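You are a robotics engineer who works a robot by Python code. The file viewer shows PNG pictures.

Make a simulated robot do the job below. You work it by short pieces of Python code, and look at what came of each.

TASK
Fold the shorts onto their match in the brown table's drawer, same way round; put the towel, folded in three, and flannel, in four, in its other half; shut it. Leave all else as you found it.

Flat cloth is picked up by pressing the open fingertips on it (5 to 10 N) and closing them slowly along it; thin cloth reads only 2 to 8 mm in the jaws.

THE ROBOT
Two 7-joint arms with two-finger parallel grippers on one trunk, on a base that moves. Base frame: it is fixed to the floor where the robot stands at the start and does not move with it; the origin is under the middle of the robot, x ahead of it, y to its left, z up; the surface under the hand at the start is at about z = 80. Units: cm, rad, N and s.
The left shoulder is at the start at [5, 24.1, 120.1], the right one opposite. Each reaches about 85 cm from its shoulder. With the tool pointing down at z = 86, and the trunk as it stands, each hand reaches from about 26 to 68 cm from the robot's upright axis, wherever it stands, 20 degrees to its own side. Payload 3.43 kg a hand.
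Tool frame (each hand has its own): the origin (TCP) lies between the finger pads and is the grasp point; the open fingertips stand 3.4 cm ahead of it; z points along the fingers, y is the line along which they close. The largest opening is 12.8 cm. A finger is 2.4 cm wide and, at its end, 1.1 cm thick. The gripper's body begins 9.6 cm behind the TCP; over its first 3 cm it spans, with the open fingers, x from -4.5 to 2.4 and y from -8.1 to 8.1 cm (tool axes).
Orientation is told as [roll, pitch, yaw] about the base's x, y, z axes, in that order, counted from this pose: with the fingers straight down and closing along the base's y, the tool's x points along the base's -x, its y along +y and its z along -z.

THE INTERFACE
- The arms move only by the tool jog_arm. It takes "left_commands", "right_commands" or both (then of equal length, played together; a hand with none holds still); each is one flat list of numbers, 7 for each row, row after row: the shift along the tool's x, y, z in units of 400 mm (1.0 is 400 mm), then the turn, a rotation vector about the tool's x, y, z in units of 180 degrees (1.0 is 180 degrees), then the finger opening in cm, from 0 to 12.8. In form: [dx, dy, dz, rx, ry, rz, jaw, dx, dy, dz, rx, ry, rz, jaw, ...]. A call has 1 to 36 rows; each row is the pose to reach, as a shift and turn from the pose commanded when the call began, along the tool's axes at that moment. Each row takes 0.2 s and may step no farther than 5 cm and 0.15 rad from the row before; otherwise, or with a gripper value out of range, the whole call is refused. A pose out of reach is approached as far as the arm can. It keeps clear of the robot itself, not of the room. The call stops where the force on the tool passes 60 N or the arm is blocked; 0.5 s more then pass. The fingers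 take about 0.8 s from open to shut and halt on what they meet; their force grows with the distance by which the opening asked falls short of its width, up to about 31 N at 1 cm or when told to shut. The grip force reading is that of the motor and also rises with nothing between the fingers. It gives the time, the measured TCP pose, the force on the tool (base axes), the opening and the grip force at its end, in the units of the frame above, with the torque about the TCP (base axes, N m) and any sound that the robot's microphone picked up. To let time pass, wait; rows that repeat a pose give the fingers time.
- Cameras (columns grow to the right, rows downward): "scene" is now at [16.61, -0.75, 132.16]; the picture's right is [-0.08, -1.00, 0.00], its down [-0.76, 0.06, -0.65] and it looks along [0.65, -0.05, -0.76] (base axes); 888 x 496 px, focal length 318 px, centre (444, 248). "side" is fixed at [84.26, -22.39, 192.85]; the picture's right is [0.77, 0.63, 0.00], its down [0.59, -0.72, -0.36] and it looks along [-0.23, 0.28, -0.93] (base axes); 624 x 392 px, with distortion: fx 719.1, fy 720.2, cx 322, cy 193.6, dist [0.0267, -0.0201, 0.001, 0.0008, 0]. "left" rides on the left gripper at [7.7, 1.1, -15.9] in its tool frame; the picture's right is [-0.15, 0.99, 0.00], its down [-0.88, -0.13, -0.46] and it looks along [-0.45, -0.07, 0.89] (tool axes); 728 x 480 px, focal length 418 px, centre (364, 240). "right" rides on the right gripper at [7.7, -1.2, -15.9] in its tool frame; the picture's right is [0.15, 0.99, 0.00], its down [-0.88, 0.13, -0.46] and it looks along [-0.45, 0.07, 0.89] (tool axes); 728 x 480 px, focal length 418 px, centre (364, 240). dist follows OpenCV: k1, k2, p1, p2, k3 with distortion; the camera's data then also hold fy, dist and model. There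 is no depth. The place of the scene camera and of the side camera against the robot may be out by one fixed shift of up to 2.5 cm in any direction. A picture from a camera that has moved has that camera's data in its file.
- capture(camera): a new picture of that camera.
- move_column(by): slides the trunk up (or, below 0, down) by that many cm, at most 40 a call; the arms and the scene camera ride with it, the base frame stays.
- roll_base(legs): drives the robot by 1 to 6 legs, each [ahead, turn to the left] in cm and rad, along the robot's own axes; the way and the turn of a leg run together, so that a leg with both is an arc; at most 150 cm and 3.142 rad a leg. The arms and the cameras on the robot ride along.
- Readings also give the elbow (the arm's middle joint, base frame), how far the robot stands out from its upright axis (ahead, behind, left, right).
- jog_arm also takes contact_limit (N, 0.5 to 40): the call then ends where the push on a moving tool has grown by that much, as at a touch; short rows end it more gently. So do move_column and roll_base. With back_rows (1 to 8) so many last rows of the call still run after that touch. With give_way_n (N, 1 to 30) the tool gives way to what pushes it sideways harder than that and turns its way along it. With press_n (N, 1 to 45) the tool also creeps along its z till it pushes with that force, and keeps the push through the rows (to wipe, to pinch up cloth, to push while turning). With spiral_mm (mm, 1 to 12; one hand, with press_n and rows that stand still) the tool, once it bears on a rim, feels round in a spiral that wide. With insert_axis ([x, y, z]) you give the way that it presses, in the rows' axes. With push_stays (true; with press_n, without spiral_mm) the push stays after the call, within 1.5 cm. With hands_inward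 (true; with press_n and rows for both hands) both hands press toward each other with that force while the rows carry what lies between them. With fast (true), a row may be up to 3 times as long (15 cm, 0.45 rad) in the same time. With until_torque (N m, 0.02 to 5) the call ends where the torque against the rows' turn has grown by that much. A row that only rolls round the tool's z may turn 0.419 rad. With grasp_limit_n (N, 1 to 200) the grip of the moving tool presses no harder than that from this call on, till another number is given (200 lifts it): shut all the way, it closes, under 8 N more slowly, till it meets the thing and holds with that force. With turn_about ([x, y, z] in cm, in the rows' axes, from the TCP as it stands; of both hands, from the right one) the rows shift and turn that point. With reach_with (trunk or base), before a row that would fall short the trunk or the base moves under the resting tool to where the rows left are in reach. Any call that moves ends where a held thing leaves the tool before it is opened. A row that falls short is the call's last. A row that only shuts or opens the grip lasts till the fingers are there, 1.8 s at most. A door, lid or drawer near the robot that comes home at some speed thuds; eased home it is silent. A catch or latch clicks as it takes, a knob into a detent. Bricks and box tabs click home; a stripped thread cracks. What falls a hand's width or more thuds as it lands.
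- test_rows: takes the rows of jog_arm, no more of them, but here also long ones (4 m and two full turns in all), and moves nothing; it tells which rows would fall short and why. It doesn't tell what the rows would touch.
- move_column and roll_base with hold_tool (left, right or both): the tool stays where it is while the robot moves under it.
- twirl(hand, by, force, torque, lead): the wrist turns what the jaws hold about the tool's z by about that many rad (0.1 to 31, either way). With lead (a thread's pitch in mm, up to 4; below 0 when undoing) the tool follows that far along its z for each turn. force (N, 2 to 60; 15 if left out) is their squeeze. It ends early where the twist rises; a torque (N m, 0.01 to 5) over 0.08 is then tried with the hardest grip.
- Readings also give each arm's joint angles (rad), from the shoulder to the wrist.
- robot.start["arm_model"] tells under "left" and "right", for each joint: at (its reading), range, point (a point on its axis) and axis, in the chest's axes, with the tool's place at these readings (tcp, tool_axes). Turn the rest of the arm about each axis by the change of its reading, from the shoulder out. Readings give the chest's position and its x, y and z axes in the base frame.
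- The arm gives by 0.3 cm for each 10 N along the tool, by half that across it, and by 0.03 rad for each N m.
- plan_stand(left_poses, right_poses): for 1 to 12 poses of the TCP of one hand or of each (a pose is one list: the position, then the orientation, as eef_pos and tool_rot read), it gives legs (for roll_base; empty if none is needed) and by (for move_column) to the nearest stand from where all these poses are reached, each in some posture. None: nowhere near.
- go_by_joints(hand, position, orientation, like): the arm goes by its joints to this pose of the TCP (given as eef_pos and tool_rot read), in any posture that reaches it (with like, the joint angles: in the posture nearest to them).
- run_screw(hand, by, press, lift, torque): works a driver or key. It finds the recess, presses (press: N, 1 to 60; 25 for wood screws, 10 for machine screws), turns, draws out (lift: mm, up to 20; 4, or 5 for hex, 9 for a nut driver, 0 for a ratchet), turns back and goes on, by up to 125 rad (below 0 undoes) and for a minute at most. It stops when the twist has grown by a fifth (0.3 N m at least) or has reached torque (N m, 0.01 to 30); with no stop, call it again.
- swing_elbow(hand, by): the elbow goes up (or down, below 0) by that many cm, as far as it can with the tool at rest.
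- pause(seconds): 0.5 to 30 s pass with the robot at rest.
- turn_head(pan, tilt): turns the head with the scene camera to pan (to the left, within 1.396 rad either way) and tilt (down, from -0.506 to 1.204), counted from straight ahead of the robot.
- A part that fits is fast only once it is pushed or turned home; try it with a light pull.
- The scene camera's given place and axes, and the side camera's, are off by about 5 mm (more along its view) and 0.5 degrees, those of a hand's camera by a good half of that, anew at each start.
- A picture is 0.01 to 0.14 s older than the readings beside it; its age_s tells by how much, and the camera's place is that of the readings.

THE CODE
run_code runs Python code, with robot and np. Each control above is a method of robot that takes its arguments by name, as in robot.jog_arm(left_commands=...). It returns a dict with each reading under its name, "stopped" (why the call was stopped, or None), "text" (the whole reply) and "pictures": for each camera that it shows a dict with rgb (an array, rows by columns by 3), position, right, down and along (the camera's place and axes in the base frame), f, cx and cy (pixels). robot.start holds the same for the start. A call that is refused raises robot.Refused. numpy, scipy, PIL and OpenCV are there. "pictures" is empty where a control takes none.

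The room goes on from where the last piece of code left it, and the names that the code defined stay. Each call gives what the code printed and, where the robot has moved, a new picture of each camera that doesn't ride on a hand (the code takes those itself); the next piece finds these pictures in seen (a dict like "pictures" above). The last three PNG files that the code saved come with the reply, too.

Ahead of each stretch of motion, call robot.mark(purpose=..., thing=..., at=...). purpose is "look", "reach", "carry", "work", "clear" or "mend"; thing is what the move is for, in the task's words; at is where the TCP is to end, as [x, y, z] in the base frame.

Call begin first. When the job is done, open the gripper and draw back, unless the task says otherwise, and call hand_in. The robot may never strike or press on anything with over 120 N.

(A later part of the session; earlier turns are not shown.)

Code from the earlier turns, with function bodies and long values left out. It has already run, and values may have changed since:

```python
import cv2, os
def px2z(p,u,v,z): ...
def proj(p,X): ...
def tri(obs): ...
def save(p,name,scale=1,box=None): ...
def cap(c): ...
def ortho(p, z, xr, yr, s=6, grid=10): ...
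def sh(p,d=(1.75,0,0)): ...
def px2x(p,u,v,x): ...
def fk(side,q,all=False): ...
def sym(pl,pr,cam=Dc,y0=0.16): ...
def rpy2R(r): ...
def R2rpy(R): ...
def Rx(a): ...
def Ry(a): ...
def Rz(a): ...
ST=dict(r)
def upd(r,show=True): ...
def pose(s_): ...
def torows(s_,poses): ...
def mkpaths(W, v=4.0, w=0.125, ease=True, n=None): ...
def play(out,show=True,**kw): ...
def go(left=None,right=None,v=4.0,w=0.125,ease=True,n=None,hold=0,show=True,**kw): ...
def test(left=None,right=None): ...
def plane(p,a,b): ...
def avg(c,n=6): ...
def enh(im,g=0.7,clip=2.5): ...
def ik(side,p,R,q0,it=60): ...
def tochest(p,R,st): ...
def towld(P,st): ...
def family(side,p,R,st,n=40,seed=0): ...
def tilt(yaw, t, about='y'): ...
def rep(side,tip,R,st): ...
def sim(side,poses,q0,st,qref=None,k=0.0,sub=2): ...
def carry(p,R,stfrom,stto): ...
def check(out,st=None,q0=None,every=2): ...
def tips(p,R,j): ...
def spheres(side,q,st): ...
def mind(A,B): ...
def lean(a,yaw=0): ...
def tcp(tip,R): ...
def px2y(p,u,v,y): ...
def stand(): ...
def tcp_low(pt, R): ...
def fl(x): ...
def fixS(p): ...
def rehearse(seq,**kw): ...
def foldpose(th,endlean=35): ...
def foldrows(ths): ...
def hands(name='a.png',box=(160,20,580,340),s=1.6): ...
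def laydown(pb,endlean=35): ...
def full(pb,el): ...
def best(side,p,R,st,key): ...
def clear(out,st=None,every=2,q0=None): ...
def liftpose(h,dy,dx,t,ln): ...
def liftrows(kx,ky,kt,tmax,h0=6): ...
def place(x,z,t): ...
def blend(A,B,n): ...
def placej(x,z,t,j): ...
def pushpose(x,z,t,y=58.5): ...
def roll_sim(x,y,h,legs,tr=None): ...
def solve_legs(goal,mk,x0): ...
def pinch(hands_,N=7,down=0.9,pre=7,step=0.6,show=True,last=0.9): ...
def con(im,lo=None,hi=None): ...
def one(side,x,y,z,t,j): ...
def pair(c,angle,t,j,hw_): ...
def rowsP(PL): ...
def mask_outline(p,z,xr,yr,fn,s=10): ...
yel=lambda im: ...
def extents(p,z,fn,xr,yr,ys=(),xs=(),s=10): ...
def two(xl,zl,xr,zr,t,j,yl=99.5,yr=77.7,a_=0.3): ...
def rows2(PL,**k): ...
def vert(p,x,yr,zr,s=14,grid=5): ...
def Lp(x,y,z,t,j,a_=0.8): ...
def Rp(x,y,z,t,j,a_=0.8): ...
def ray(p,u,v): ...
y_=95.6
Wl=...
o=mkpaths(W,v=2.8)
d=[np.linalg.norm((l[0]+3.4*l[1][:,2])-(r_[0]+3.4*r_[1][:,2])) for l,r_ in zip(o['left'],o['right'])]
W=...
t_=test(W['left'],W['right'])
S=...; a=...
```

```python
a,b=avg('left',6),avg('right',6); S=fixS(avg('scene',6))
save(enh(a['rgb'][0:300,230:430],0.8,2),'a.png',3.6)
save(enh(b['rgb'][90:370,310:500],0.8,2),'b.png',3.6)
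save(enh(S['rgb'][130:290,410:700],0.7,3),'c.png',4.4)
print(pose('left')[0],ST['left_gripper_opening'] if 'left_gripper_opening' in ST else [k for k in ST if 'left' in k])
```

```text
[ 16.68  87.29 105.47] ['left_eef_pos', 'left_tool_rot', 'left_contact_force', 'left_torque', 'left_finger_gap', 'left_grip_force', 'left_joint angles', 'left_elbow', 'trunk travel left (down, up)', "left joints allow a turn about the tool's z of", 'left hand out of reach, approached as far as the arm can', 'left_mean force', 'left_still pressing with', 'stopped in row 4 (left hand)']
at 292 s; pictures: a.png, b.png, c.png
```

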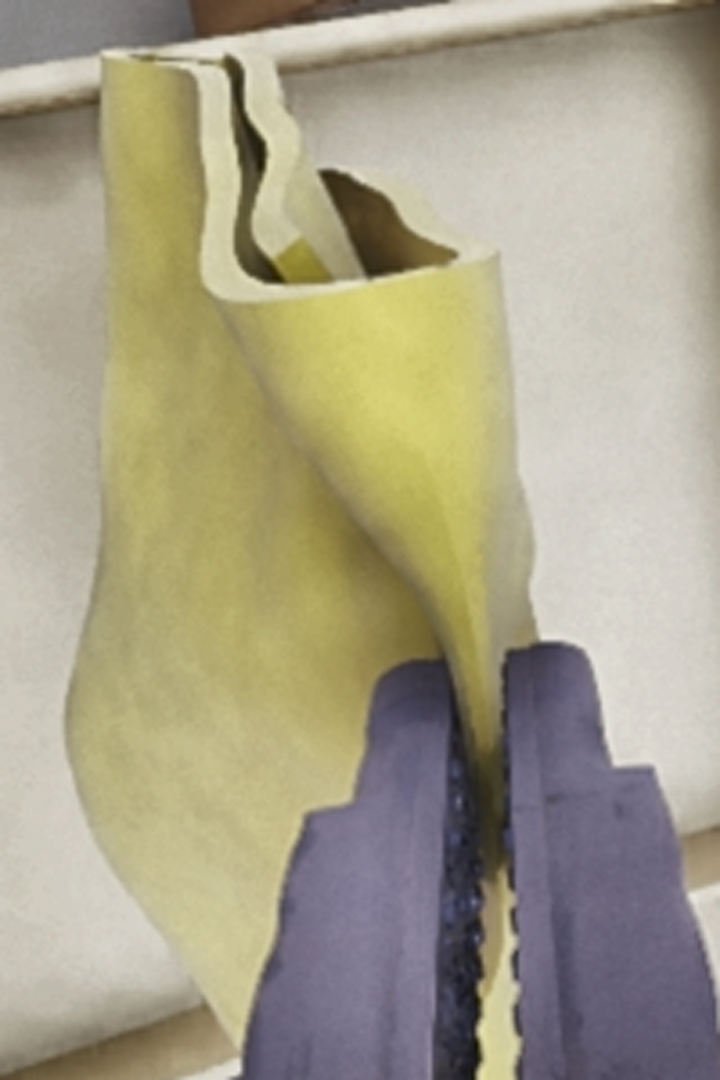

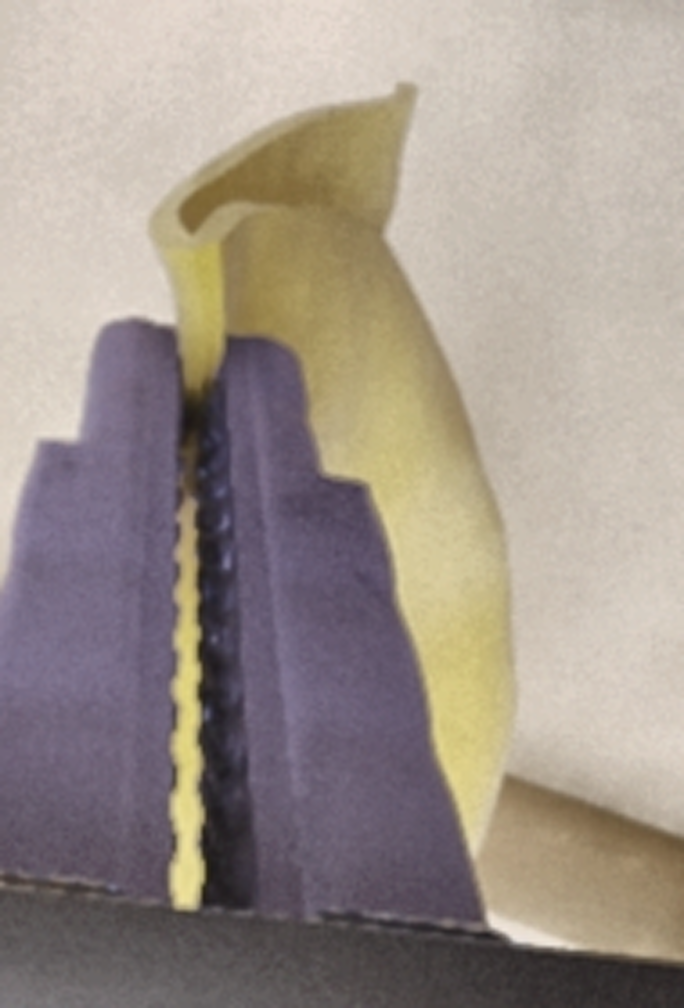

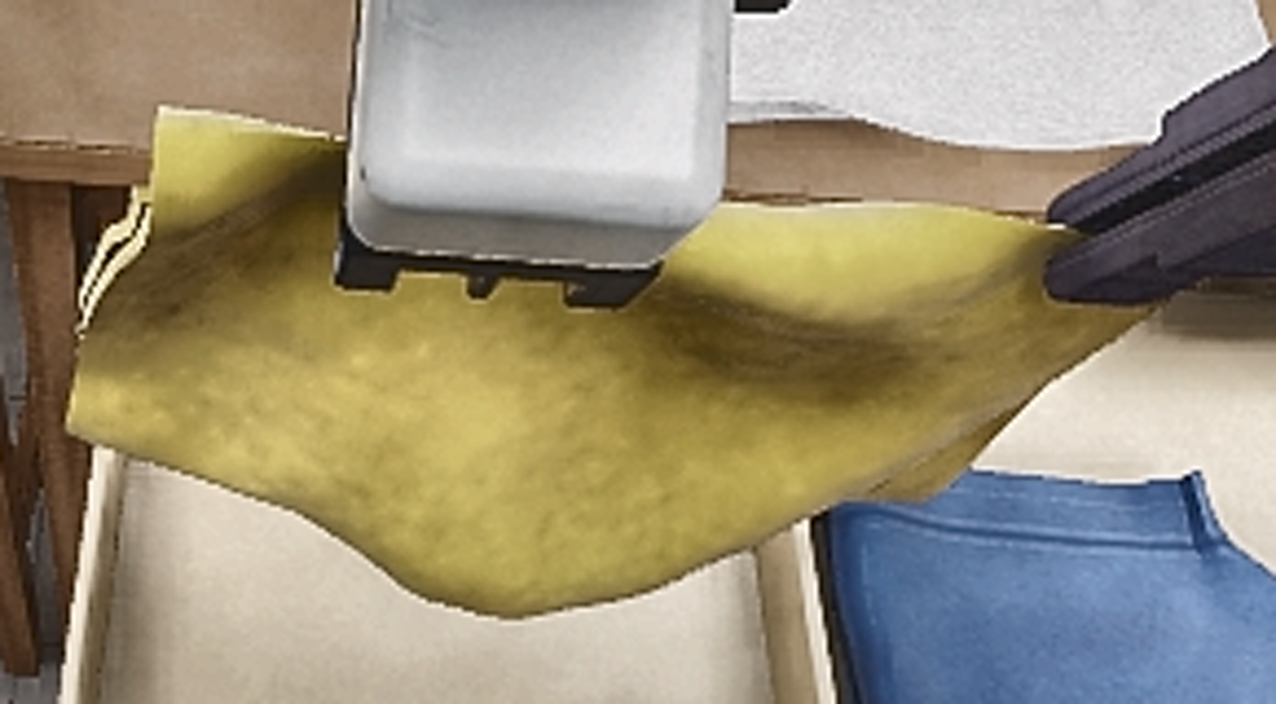

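```python
robot.mark(purpose="mend",thing="towel",at=[17,78.5,105.2])
o={}
dx=[2,4.5,2,-1.5,1.5,5,1.5,-1.5,1.5,4.5,2,0,0,0]
dz=[2,5,0,5,0,5,0,5,0,3,1,0,0,0]
for s_ in('left','right'):
    p_,R_=pose(s_); o[s_]=[(p_+[x,0,z],R_,0) for x,z in zip(dx,dz)]
t_=test(o['left'],o['right']); print(t_)
r=play(o,fast=True)
a,b=hands('a.png',(100,0,640,400),1.2)
S=fixS(avg('scene',2)); save(vert(S,18.8,(56,104),(60,108),16),'b.png')
```

```text
every row is in reach
t 294.8 stopped None base [-24.76, 90.11, 0.016] chest [-24.79, 89.83, 119.65] out [44.0, 28.0, 32.0, 55.0]
  left [16.69, 87.35, 105.45] [0.421, -0.002, -1.559] F [1.7, 0.7, -0.5] gap 0.52 gf 30.8 el [9.6, 117.2, 128.0] q [1.845, 0.154, -1.578, 1.895, 1.426, -1.587, 0.169]
  right [17.06, 69.73, 105.02] [-0.421, 0.002, 1.581] F [0.8, 0.2, -0.7] gap 0.41 gf 31.0 el [-0.5, 41.2, 121.0] q [1.618, 0.991, -1.346, 2.321, 1.361, -1.644, -0.269]
  >> left joints allow a turn about the tool's z of: [3.142, -2.967] | right joints allow a turn about the tool's z of: [3.316, -2.618] | stops so far: 1
at 296 s; pictures: scene, side, a.png, b.png
```

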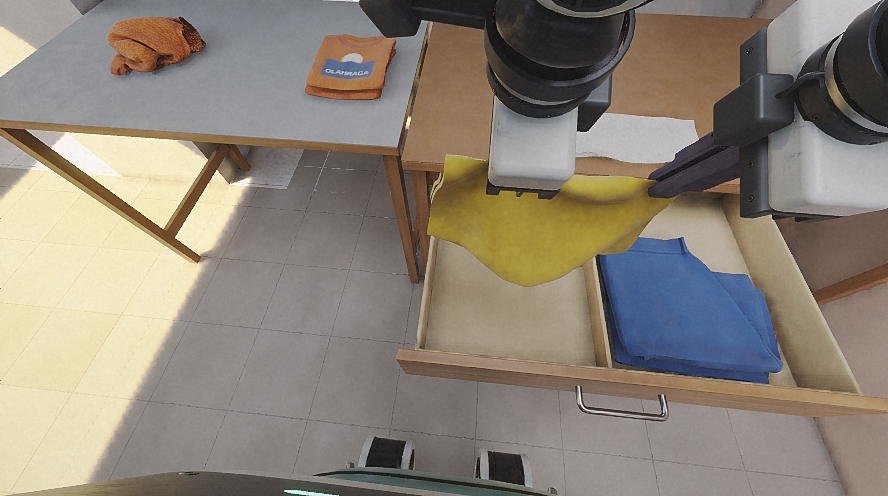

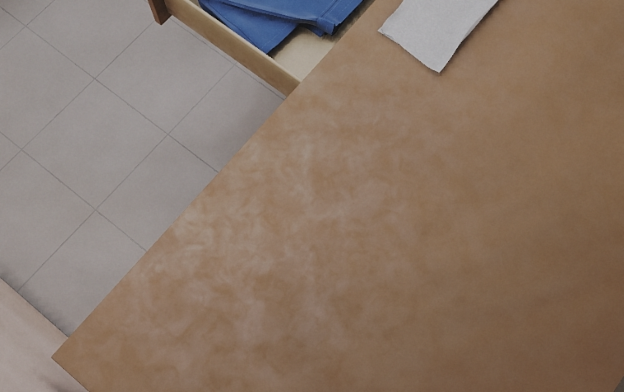

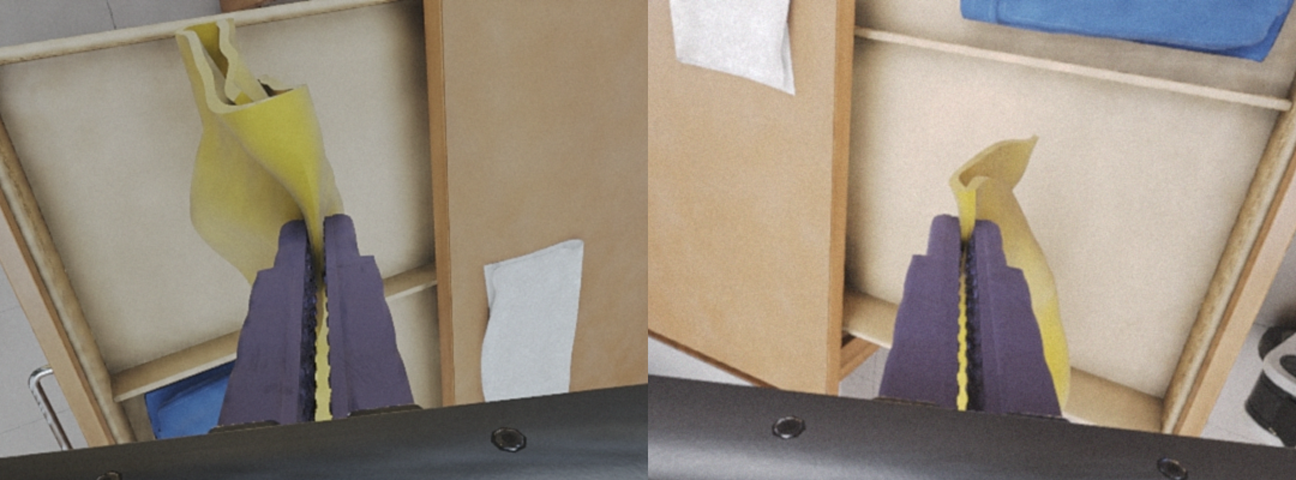

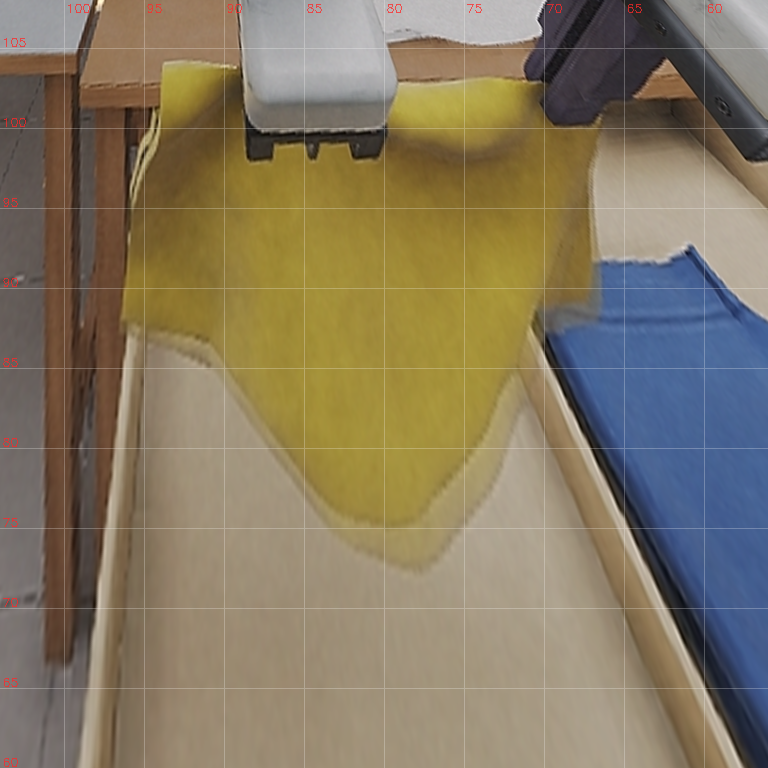

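```python
def both(x,yl,z,t,dz=-0.2,dx=0.1,sep=17.6,j=0):
    return Lp(x,yl,z,t,j),Rp(x+dx,yl-sep,z+dz,t,j)
def W2(L_): return {'left':[l[0] for l in L_],'right':[l[1] for l in L_]}
W=W2([both(33,90,110.5,48),both(50,93.5,112,70),both(58.3,94.3,109.5,76),both(57.5,94.3,102,75),both(55,94.3,95.3,73),both(47,94.3,86.7,71),both(39.8,94.3,81.5,70)])
t_=test(W['left'],W['right']); print(t_)
o=mkpaths(W,v=3.6); q=clear(o,every=3)
```

```text
every row is in reach
0 L [ 17.88  87.56 106.42] el [  9.39 117.46 128.54] e0.0 | R [ 18.21  69.94 106.02] el [ -0.15  41.47 121.26] e0.0 gap 6.6 wall 35.5
3 L [ 26.88  89.25 112.04] el [  8.48 118.99 130.56] e0.0 | R [ 27.03  71.65 111.82] el [  2.19  43.63 122.38] e0.0 gap 6.6 wall 37.6
6 L [ 37.07  91.48 113.02] el [  8.85 119.9  129.02] e0.0 | R [ 37.14  73.88 112.82] el [  5.    46.61 120.9 ] e0.0 gap 6.6 wall 40.6
9 L [ 47.79  93.57 113.12] el [  9.94 118.52 125.78] e0.0 | R [ 47.89  75.97 112.92] el [  8.07  51.34 118.64] e0.0 gap 6.6 wall 45.3
12 L [ 54.84  94.25 107.82] el [ 10.88 114.28 120.37] e0.0 | R [ 54.94  76.65 107.62] el [  9.8   56.21 115.13] e0.0 gap 6.6 wall 50.2
15 L [52.06 94.25 96.88] el [ 10.55 114.34 115.09] e0.0 | R [52.16 76.65 96.68] el [  8.39  55.96 109.85] e0.0 gap 6.6 wall 50.0
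18 L [44.95 94.26 88.81] el [  9.71 116.48 111.55] e0.0 | R [45.05 76.66 88.61] el [  5.5   53.57 105.68] e0.0 gap 6.6 wall 47.6
21 L [37.35 94.26 83.12] el [  8.54 117.67 108.39] e0.0 | R [37.45 76.66 82.92] el [  2.45  51.77 102.6 ] e0.0 gap 6.6 wall 45.8
22 L [36.61 94.26 82.66] el [  8.42 117.74 108.1 ] e0.0 | R [36.71 76.66 82.46] el [  2.15  51.62 102.35] e0.0 gap 6.6 wall 45.6
at 299 s; pictures: scene, side
```

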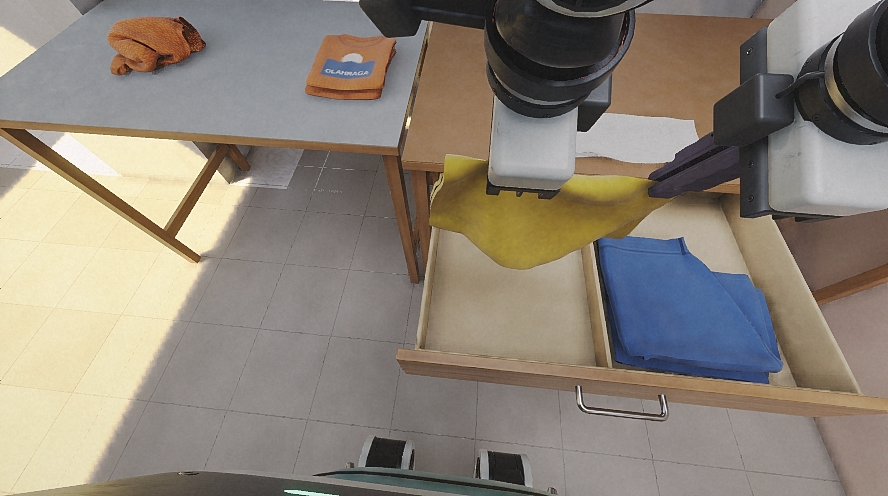

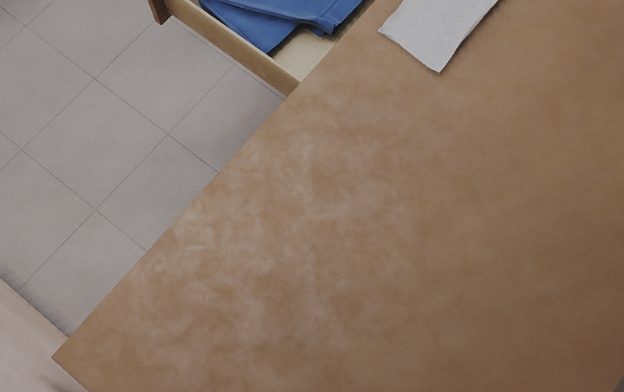

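```python
robot.mark(purpose="mend",thing="towel",at=[36.6,85.5,82.6])
r=play(o)
a,b=avg('left',4),avg('right',4)
save(np.hstack([a['rgb'][0:360,200:560],b['rgb'][0:360,170:530]]),'a.png',2)
S=fixS(avg('scene',2)); save(ortho(S,80.8,(30,66),(68,108),20,2),'b.png')
```

```text
t 304.0 stopped None base [-24.76, 90.11, 0.016] chest [-24.79, 89.83, 119.62] out [65.0, 28.0, 34.0, 45.0]
  left [36.43, 94.37, 82.58] [1.216, 0.0, -1.553] F [0.7, -0.4, 0.2] gap 0.48 gf 30.9 el [8.4, 117.9, 108.1] q [1.218, 0.166, -2.084, 1.401, -0.082, -1.258, 0.534]
  right [36.55, 76.71, 82.47] [-1.222, -0.002, 1.588] F [-0.1, -0.4, 0.3] gap 0.41 gf 30.4 el [2.0, 51.5, 102.3] q [0.888, 0.553, -1.606, 1.58, -0.403, -1.07, 0.234]
  >> left joints allow a turn about the tool's z of: [3.84, -3.491] | right joints allow a turn about the tool's z of: [4.014, -3.84] | stops so far: 1
at 304 s; pictures: scene, side, a.png, b.png
```

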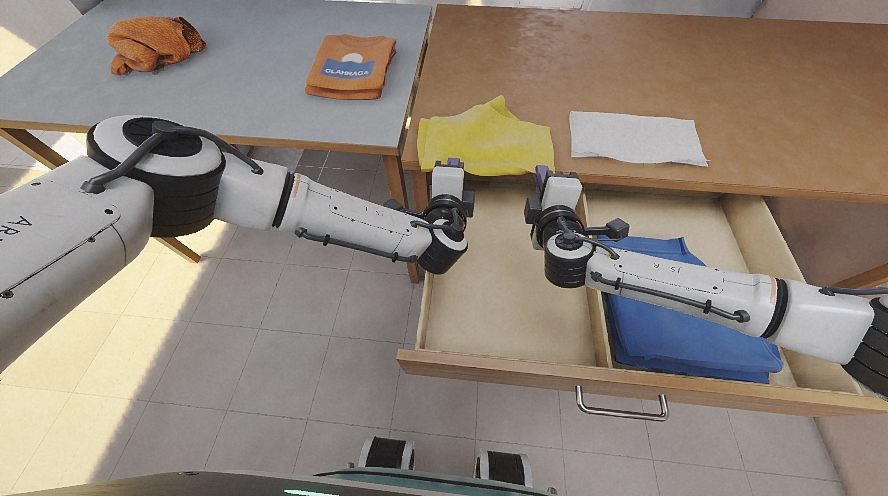

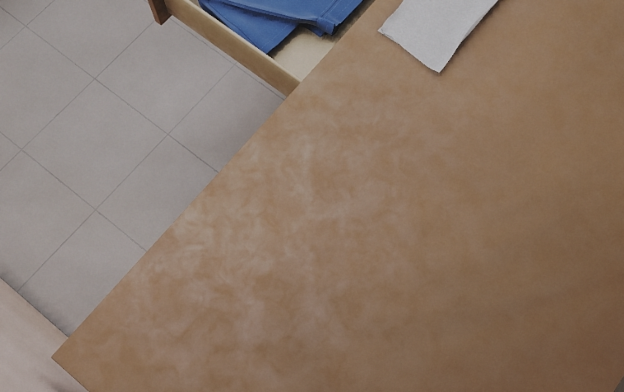

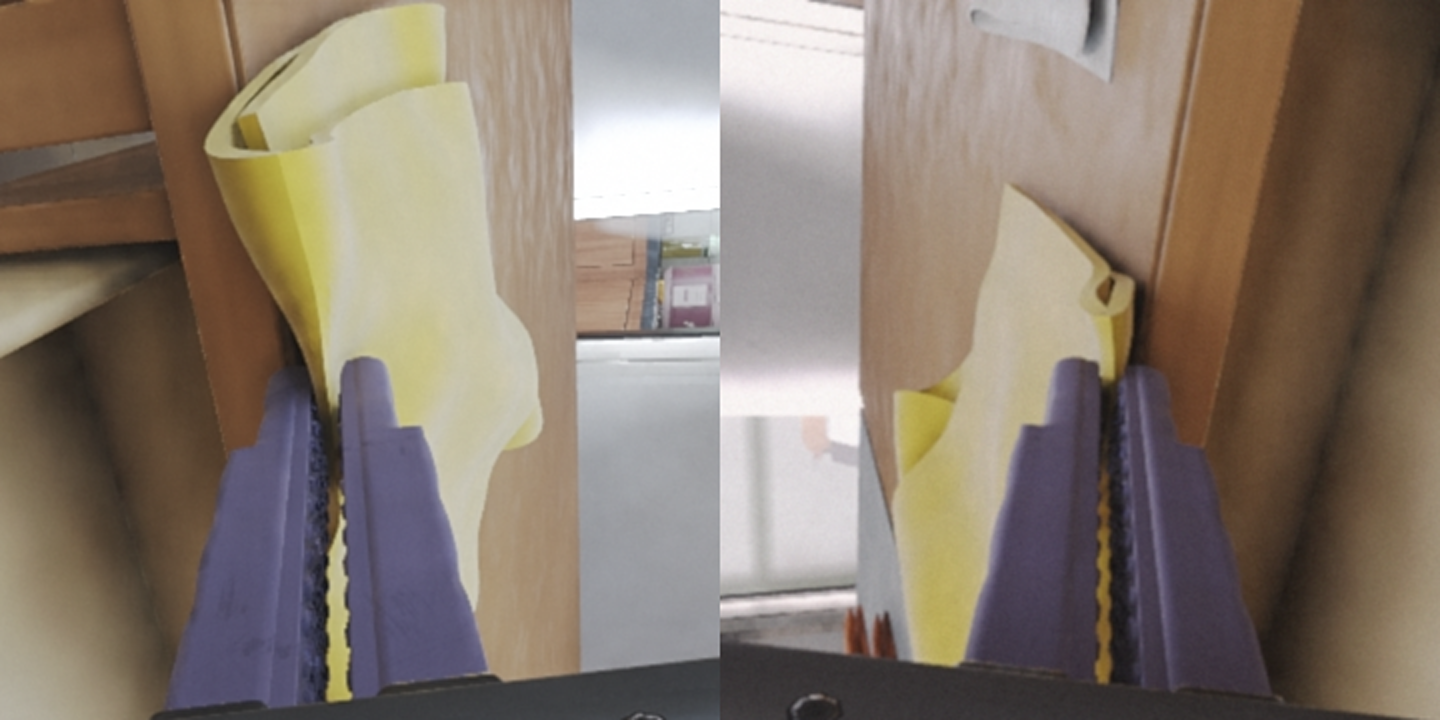

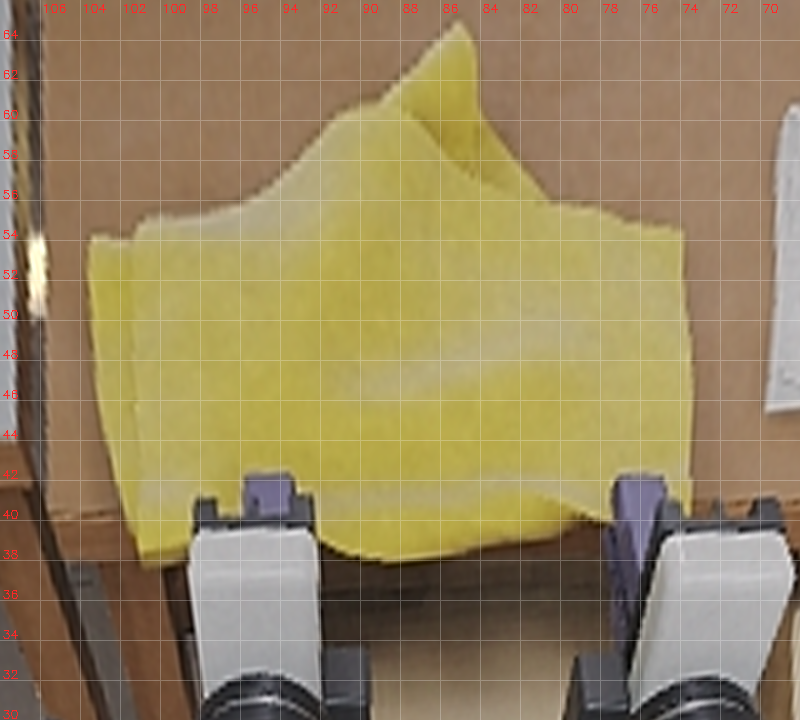

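```python
r=play({'left':[Lp(39.75,94.3,81.4,70,2.5),Lp(39.7,94.3,80.9,70,4.8),Lp(39.6,94.0,80.8,70,5.0),Lp(39.2,93.4,80.8,70,5.0)]})
a=avg('left',4)
p_,R_=pose('left'); tip=p_+3.4*R_[:,2]; print(tip)
save(a['rgb'][0:360,200:560],'a.png',2.8)
S=fixS(avg('scene',2)); save(ortho(S,80.3,(30,66),(68,108),20,2),'b.png')
```

```text
t 305.4 stopped None base [-24.76, 90.11, 0.016] chest [-24.79, 89.83, 119.65] out [65.0, 28.0, 33.0, 45.0]
  left [36.04, 93.36, 81.94] [1.227, 0.0, -1.553] F [0.5, 0.8, -0.5] gap 5.0 gf 0.0 el [8.4, 116.6, 107.6] q [1.204, 0.126, -2.103, 1.367, -0.086, -1.272, 0.557]
  right [36.57, 76.73, 82.47] [-1.22, -0.002, 1.588] F [-0.1, -0.5, 0.4] gap 0.41 gf 30.7 el [2.0, 51.5, 102.3] q [0.888, 0.553, -1.606, 1.578, -0.403, -1.068, 0.234]
  >> left joints allow a turn about the tool's z of: [3.84, -3.491] | stops so far: 1
[39.24 93.42 80.79]
at 305 s; pictures: scene, side, a.png, b.png
```

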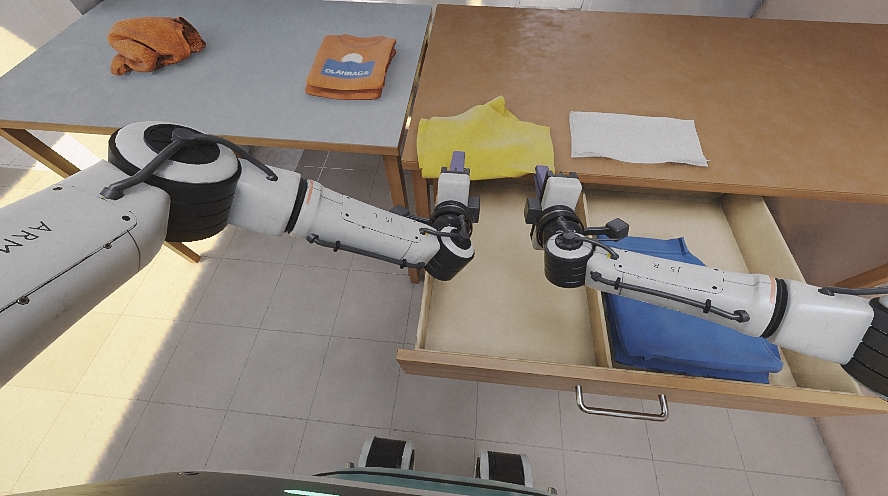

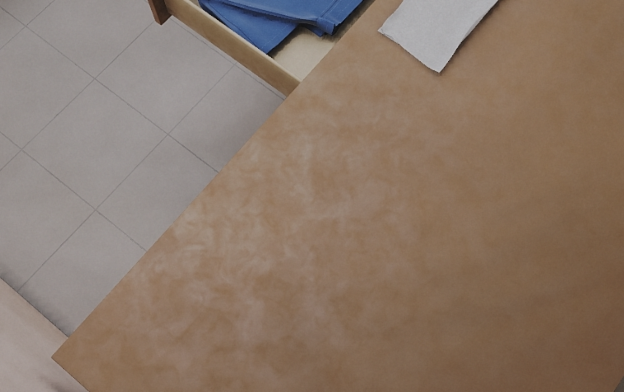

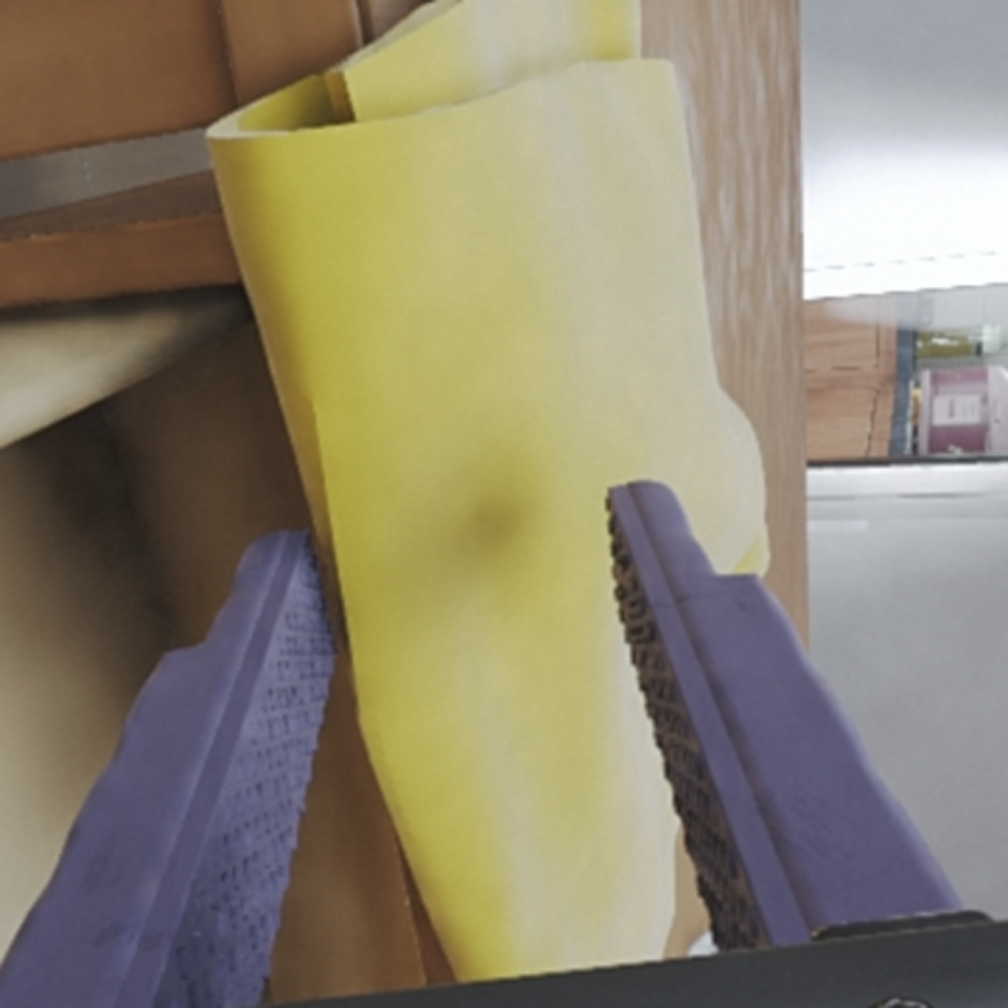

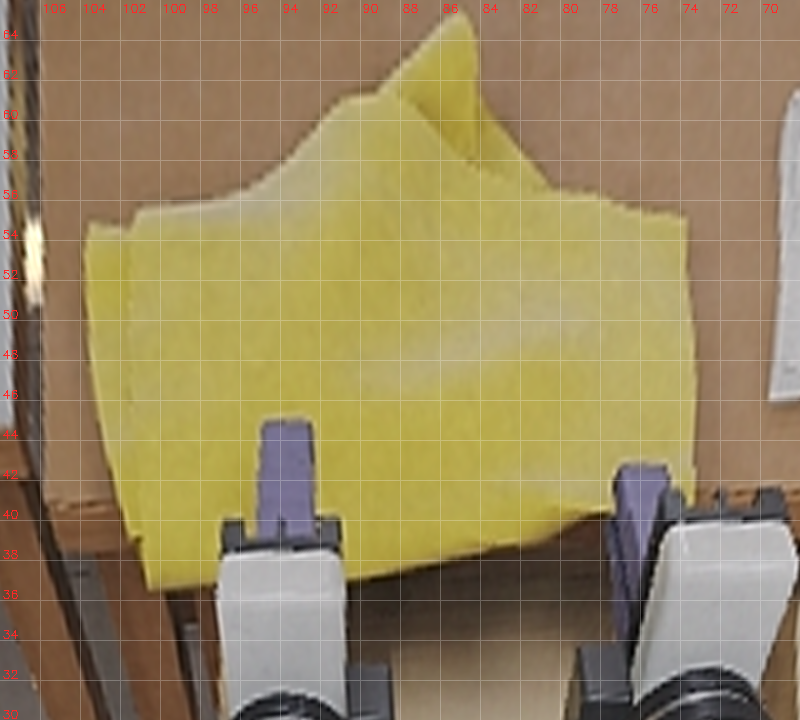

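```python
S=fixS(avg('scene',6))
save(enh(S['rgb'][140:200,405:475],0.8,2),'a.png',14)
def tri2(r1,r2):
    (o1,d1),(o2_,d2)=r1,r2; A=np.array([d1,-d2]).T; t=np.linalg.lstsq(A,o2_-o1,rcond=None)[0]; P1,P2=o1+t[0]*d1,o2_+t[1]*d2; return (P1+P2)/2,np.linalg.norm(P1-P2)
def rs(P): o_=np.array(S['position']); d=np.array(P,float)-o_; return o_,d/np.linalg.norm(d)
print('apex',tri2(ray(a,200+210/2.8,135/2.8),rs([36.5,100.7,80.3])))
print('flap',tri2(ray(a,200+332/2.8,74/2.8),rs([39.1,101.7,80.3])))
print('table corner check'); 
for (u,v) in [(315,400),(335,560),(360,710),(400,850)]:
    o_,d=ray(a,200+u/2.8,v/2.8); print((u,v),[np.round(o_+d*(x-o_[0])/d[0],1) for x in (37,38,39)])
# check of the scene camera on the known left fingertip
p_,R_=pose('left'); up=p_+3.4*R_[:,2]+ (2.5+1.1)*R_[:,1]*np.sign(R_[2,1]); print('upper tip',up,px2z(S,*proj(S,up)[0],80.3) )
```

```text
apex (array([ 38.08, 100.95,  78.47]), np.float64(0.22844701709418877))
flap (array([ 39.25, 101.57,  80.06]), np.float64(0.359912683013481))
table corner check
(315, 400) [array([37. , 97.1, 79.9]), array([38. , 96.9, 79.3]), array([39. , 96.6, 78.8])]
(335, 560) [array([37. , 94.5, 79.7]), array([38. , 94.1, 79.1]), array([39. , 93.7, 78.5])]
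(360, 710) [array([37. , 91.8, 79.6]), array([38. , 91.2, 79. ]), array([39. , 90.6, 78.4])]
(400, 850) [array([37. , 88.9, 79.8]), array([38. , 88.1, 79.3]), array([39. , 87.4, 78.7])]
upper tip [40.45 93.44 84.18] [44.56 93.65 80.3 ]
at 305 s; pictures: a.png
```

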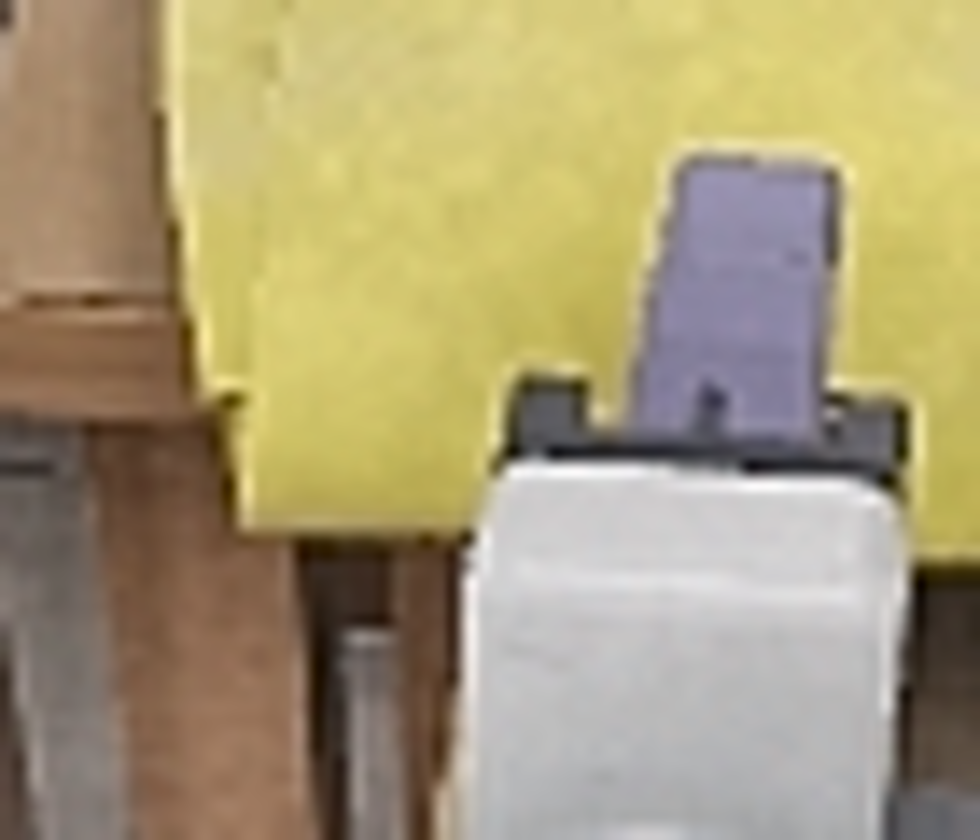

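```python
y_=95.2
r=play({'left':[Lp(39.25,94.4,80.8,70,5.0),Lp(39.25,y_,80.8,70,4.4),Lp(39.15,y_,80.7,70,3.4),Lp(38.95,y_,80.7,70,2.4),Lp(38.7,y_,80.75,70,1.5),Lp(38.55,y_,80.8,70,0.7),Lp(38.45,y_,80.85,70,0),Lp(38.45,y_,80.85,70,0),Lp(38.45,y_,80.85,70,0)]})
a=avg('left',4)
p_,R_=pose('left'); tip=p_+3.4*R_[:,2]; print(tip)
save(a['rgb'][0:360,200:560],'a.png',2.8)
S=fixS(avg('scene',2)); save(ortho(S,80.8,(30,66),(68,108),20,2),'b.png')
```

```text
t 307.3 stopped None base [-24.76, 90.11, 0.016] chest [-24.79, 89.83, 119.65] out [65.0, 28.0, 35.0, 45.0]
  left [35.31, 95.2, 82.07] [1.217, 0.0, -1.562] F [1.7, 0.2, -0.7] gap 0.67 gf 4.7 el [8.3, 118.7, 108.0] q [1.216, 0.194, -2.108, 1.449, -0.106, -1.278, 0.559]
  right [36.57, 76.73, 82.47] [-1.22, -0.002, 1.588] F [-0.1, -0.4, 0.4] gap 0.41 gf 31.1 el [2.0, 51.5, 102.3] q [0.888, 0.553, -1.606, 1.578, -0.403, -1.068, 0.234]
  >> left joints allow a turn about the tool's z of: [3.84, -3.491] | stops so far: 1
[38.5  95.23 80.89]
at 307 s; pictures: scene, side, a.png, b.png
```

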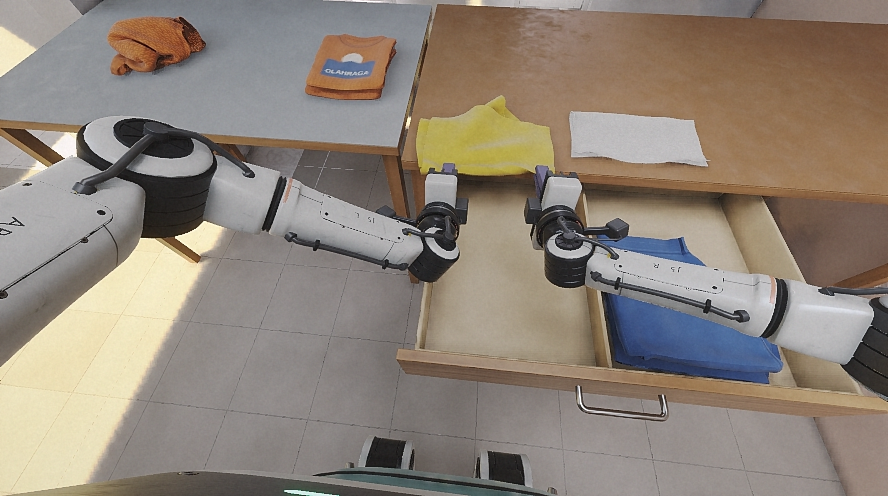

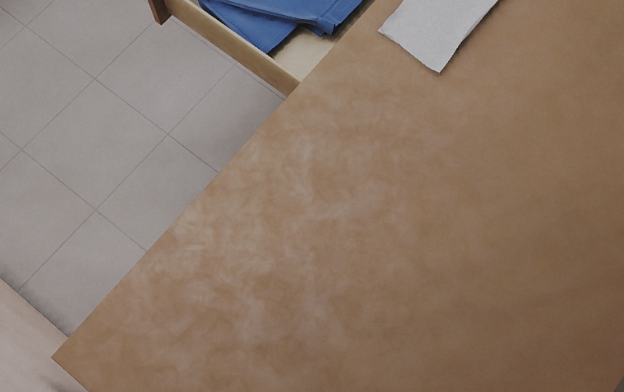

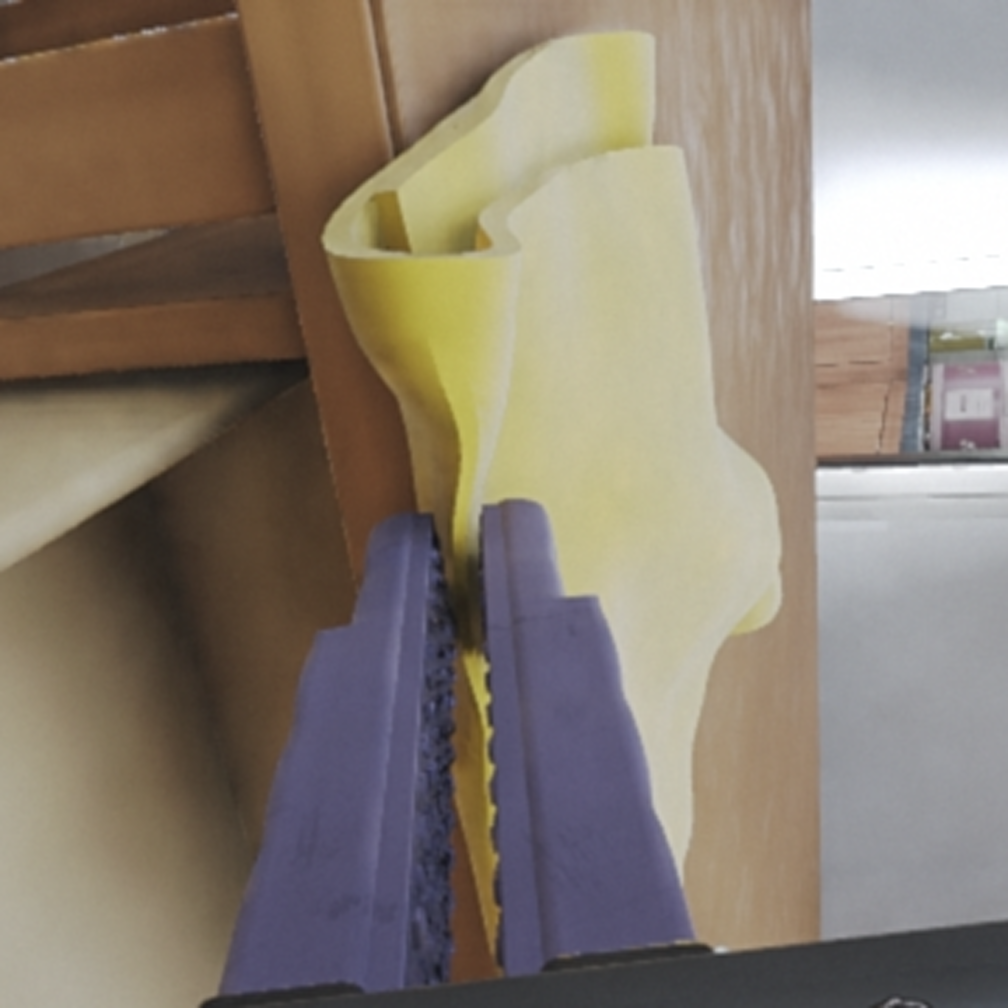

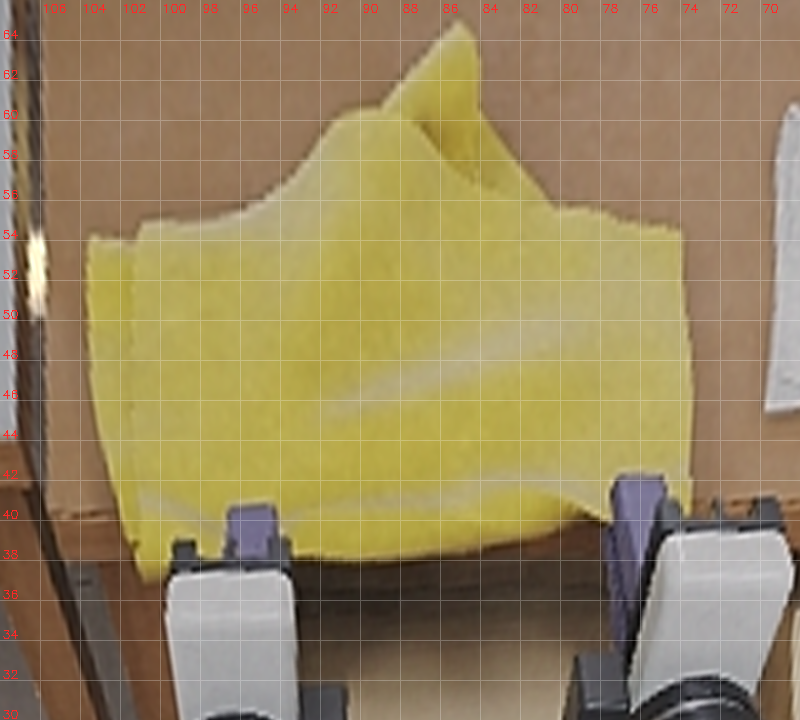

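```python
r=upd(robot.jog_arm(left_commands=[0,0,0,0,0,0,0]*2),True)
a=avg('left',6)
p_,R_=pose('left'); tip=p_+3.4*R_[:,2]
im=cv2.resize(a['rgb'][60:300,300:460],None,fx=5,fy=5,interpolation=cv2.INTER_CUBIC); im=enh(im,0.8,2)
for d in (0,1,2,3):
    P=np.array([tip-d*R_[:,2]+x*R_[:,0] for x in np.arange(-2.4,6.1,1.2)]); uv,_=proj(a,P)
    for k,(u,v) in enumerate(uv):
        cv2.circle(im,(int((u-300+0.5)*5),int((v-60+0.5)*5)),2,[(255,0,0),(0,255,0),(0,0,255),(255,0,255)][d],-1)
        if k in(1,3): cv2.putText(im,'%d'%d,(int((u-300)*5)+8,int((v-60)*5)+6),0,0.5,(255,255,255),1)
save(im,'a.png')
```

```text
t 307.8 stopped None base [-24.76, 90.11, 0.016] chest [-24.79, 89.83, 119.65] out [65.0, 28.0, 35.0, 45.0]
  left [35.31, 95.2, 82.06] [1.217, 0.0, -1.562] F [1.7, 0.1, -0.5] gap 0.67 gf 4.6 el [8.3, 118.7, 108.1] q [1.218, 0.194, -2.108, 1.449, -0.106, -1.278, 0.559]
  right [36.57, 76.73, 82.47] [-1.22, -0.002, 1.588] F [-0.1, -0.5, 0.4] gap 0.41 gf 31.2 el [2.0, 51.5, 102.3] q [0.888, 0.553, -1.606, 1.578, -0.403, -1.068, 0.234]
  >> left joints allow a turn about the tool's z of: [3.84, -3.491] | stops so far: 1
at 308 s; pictures: scene, side, a.png
```

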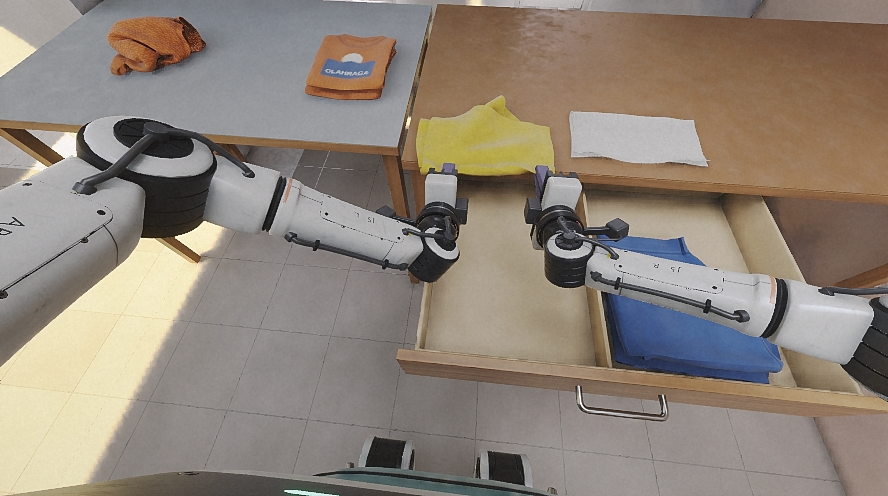

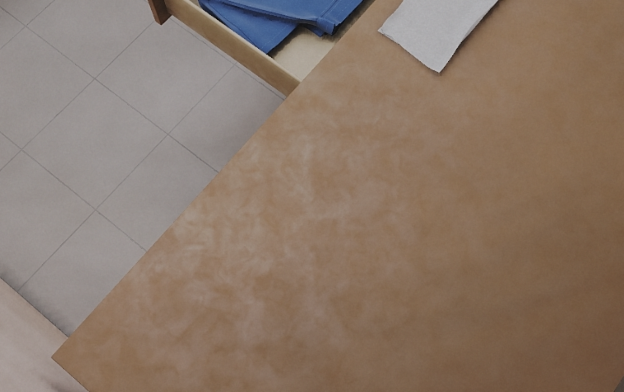

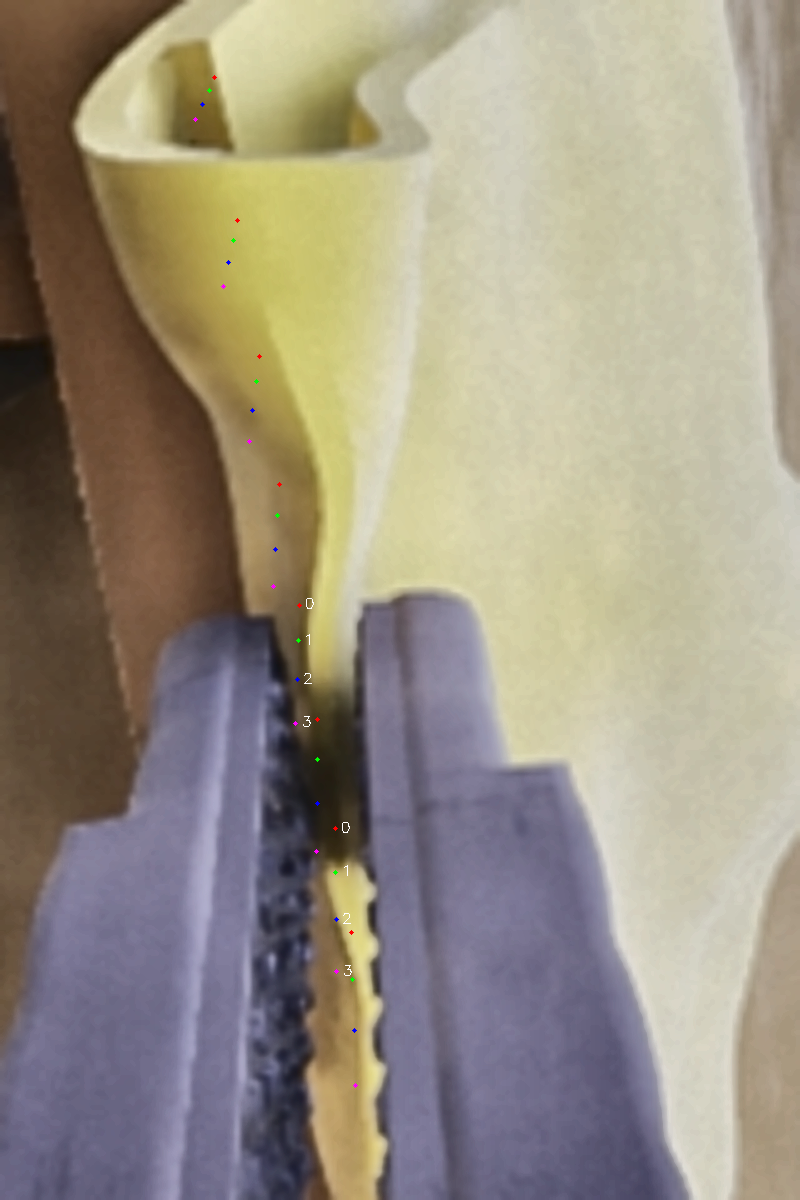

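```python
W={'left':[Lp(38.8,95.1,89,57,0),Lp(38,94.6,99,42,0),Lp(29.5,91.2,103.5,30,0),Lp(18,88.6,103,24,0)],
   'right':[Rp(39.7,76.7,89.1,57,0),Rp(38.4,76.2,98.9,42,0),Rp(29.7,72.8,103.3,30,0),Rp(18.3,70.2,102.8,24,0)]}
t_=test(W['left'],W['right']); print(t_)
if 'every' in t_:
    robot.mark(purpose="carry",thing="towel",at=[17,79.4,106])
    r=play(mkpaths(W,v=2.6))
    a,b=hands('a.png',(100,0,640,400),1.2)
    S=fixS(cap('scene')); save(vert(S,18.8,(56,104),(60,108),16),'b.png')
```

```text
every row is in reach
t 311.8 stopped None base [-24.76, 90.11, 0.016] chest [-24.79, 89.84, 119.64] out [44.0, 28.0, 33.0, 55.0]
  left [16.52, 88.47, 106.12] [0.421, 0.003, -1.557] F [1.8, 0.9, 0.7] gap 0.67 gf 4.0 el [9.49, 118.2, 127.8] q [1.838, 0.185, -1.548, 1.922, 1.428, -1.618, 0.159]
  right [16.98, 70.21, 105.92] [-0.419, 0.005, 1.586] F [0.2, 0.2, -1.1] gap 0.41 gf 31.0 el [0.6, 42.1, 119.2] q [1.508, 0.944, -1.189, 2.313, 1.353, -1.745, -0.279]
  >> left joints allow a turn about the tool's z of: [3.142, -2.967] | right joints allow a turn about the tool's z of: [3.316, -2.618] | stops so far: 1
at 312 s; pictures: scene, side, a.png, b.png
```

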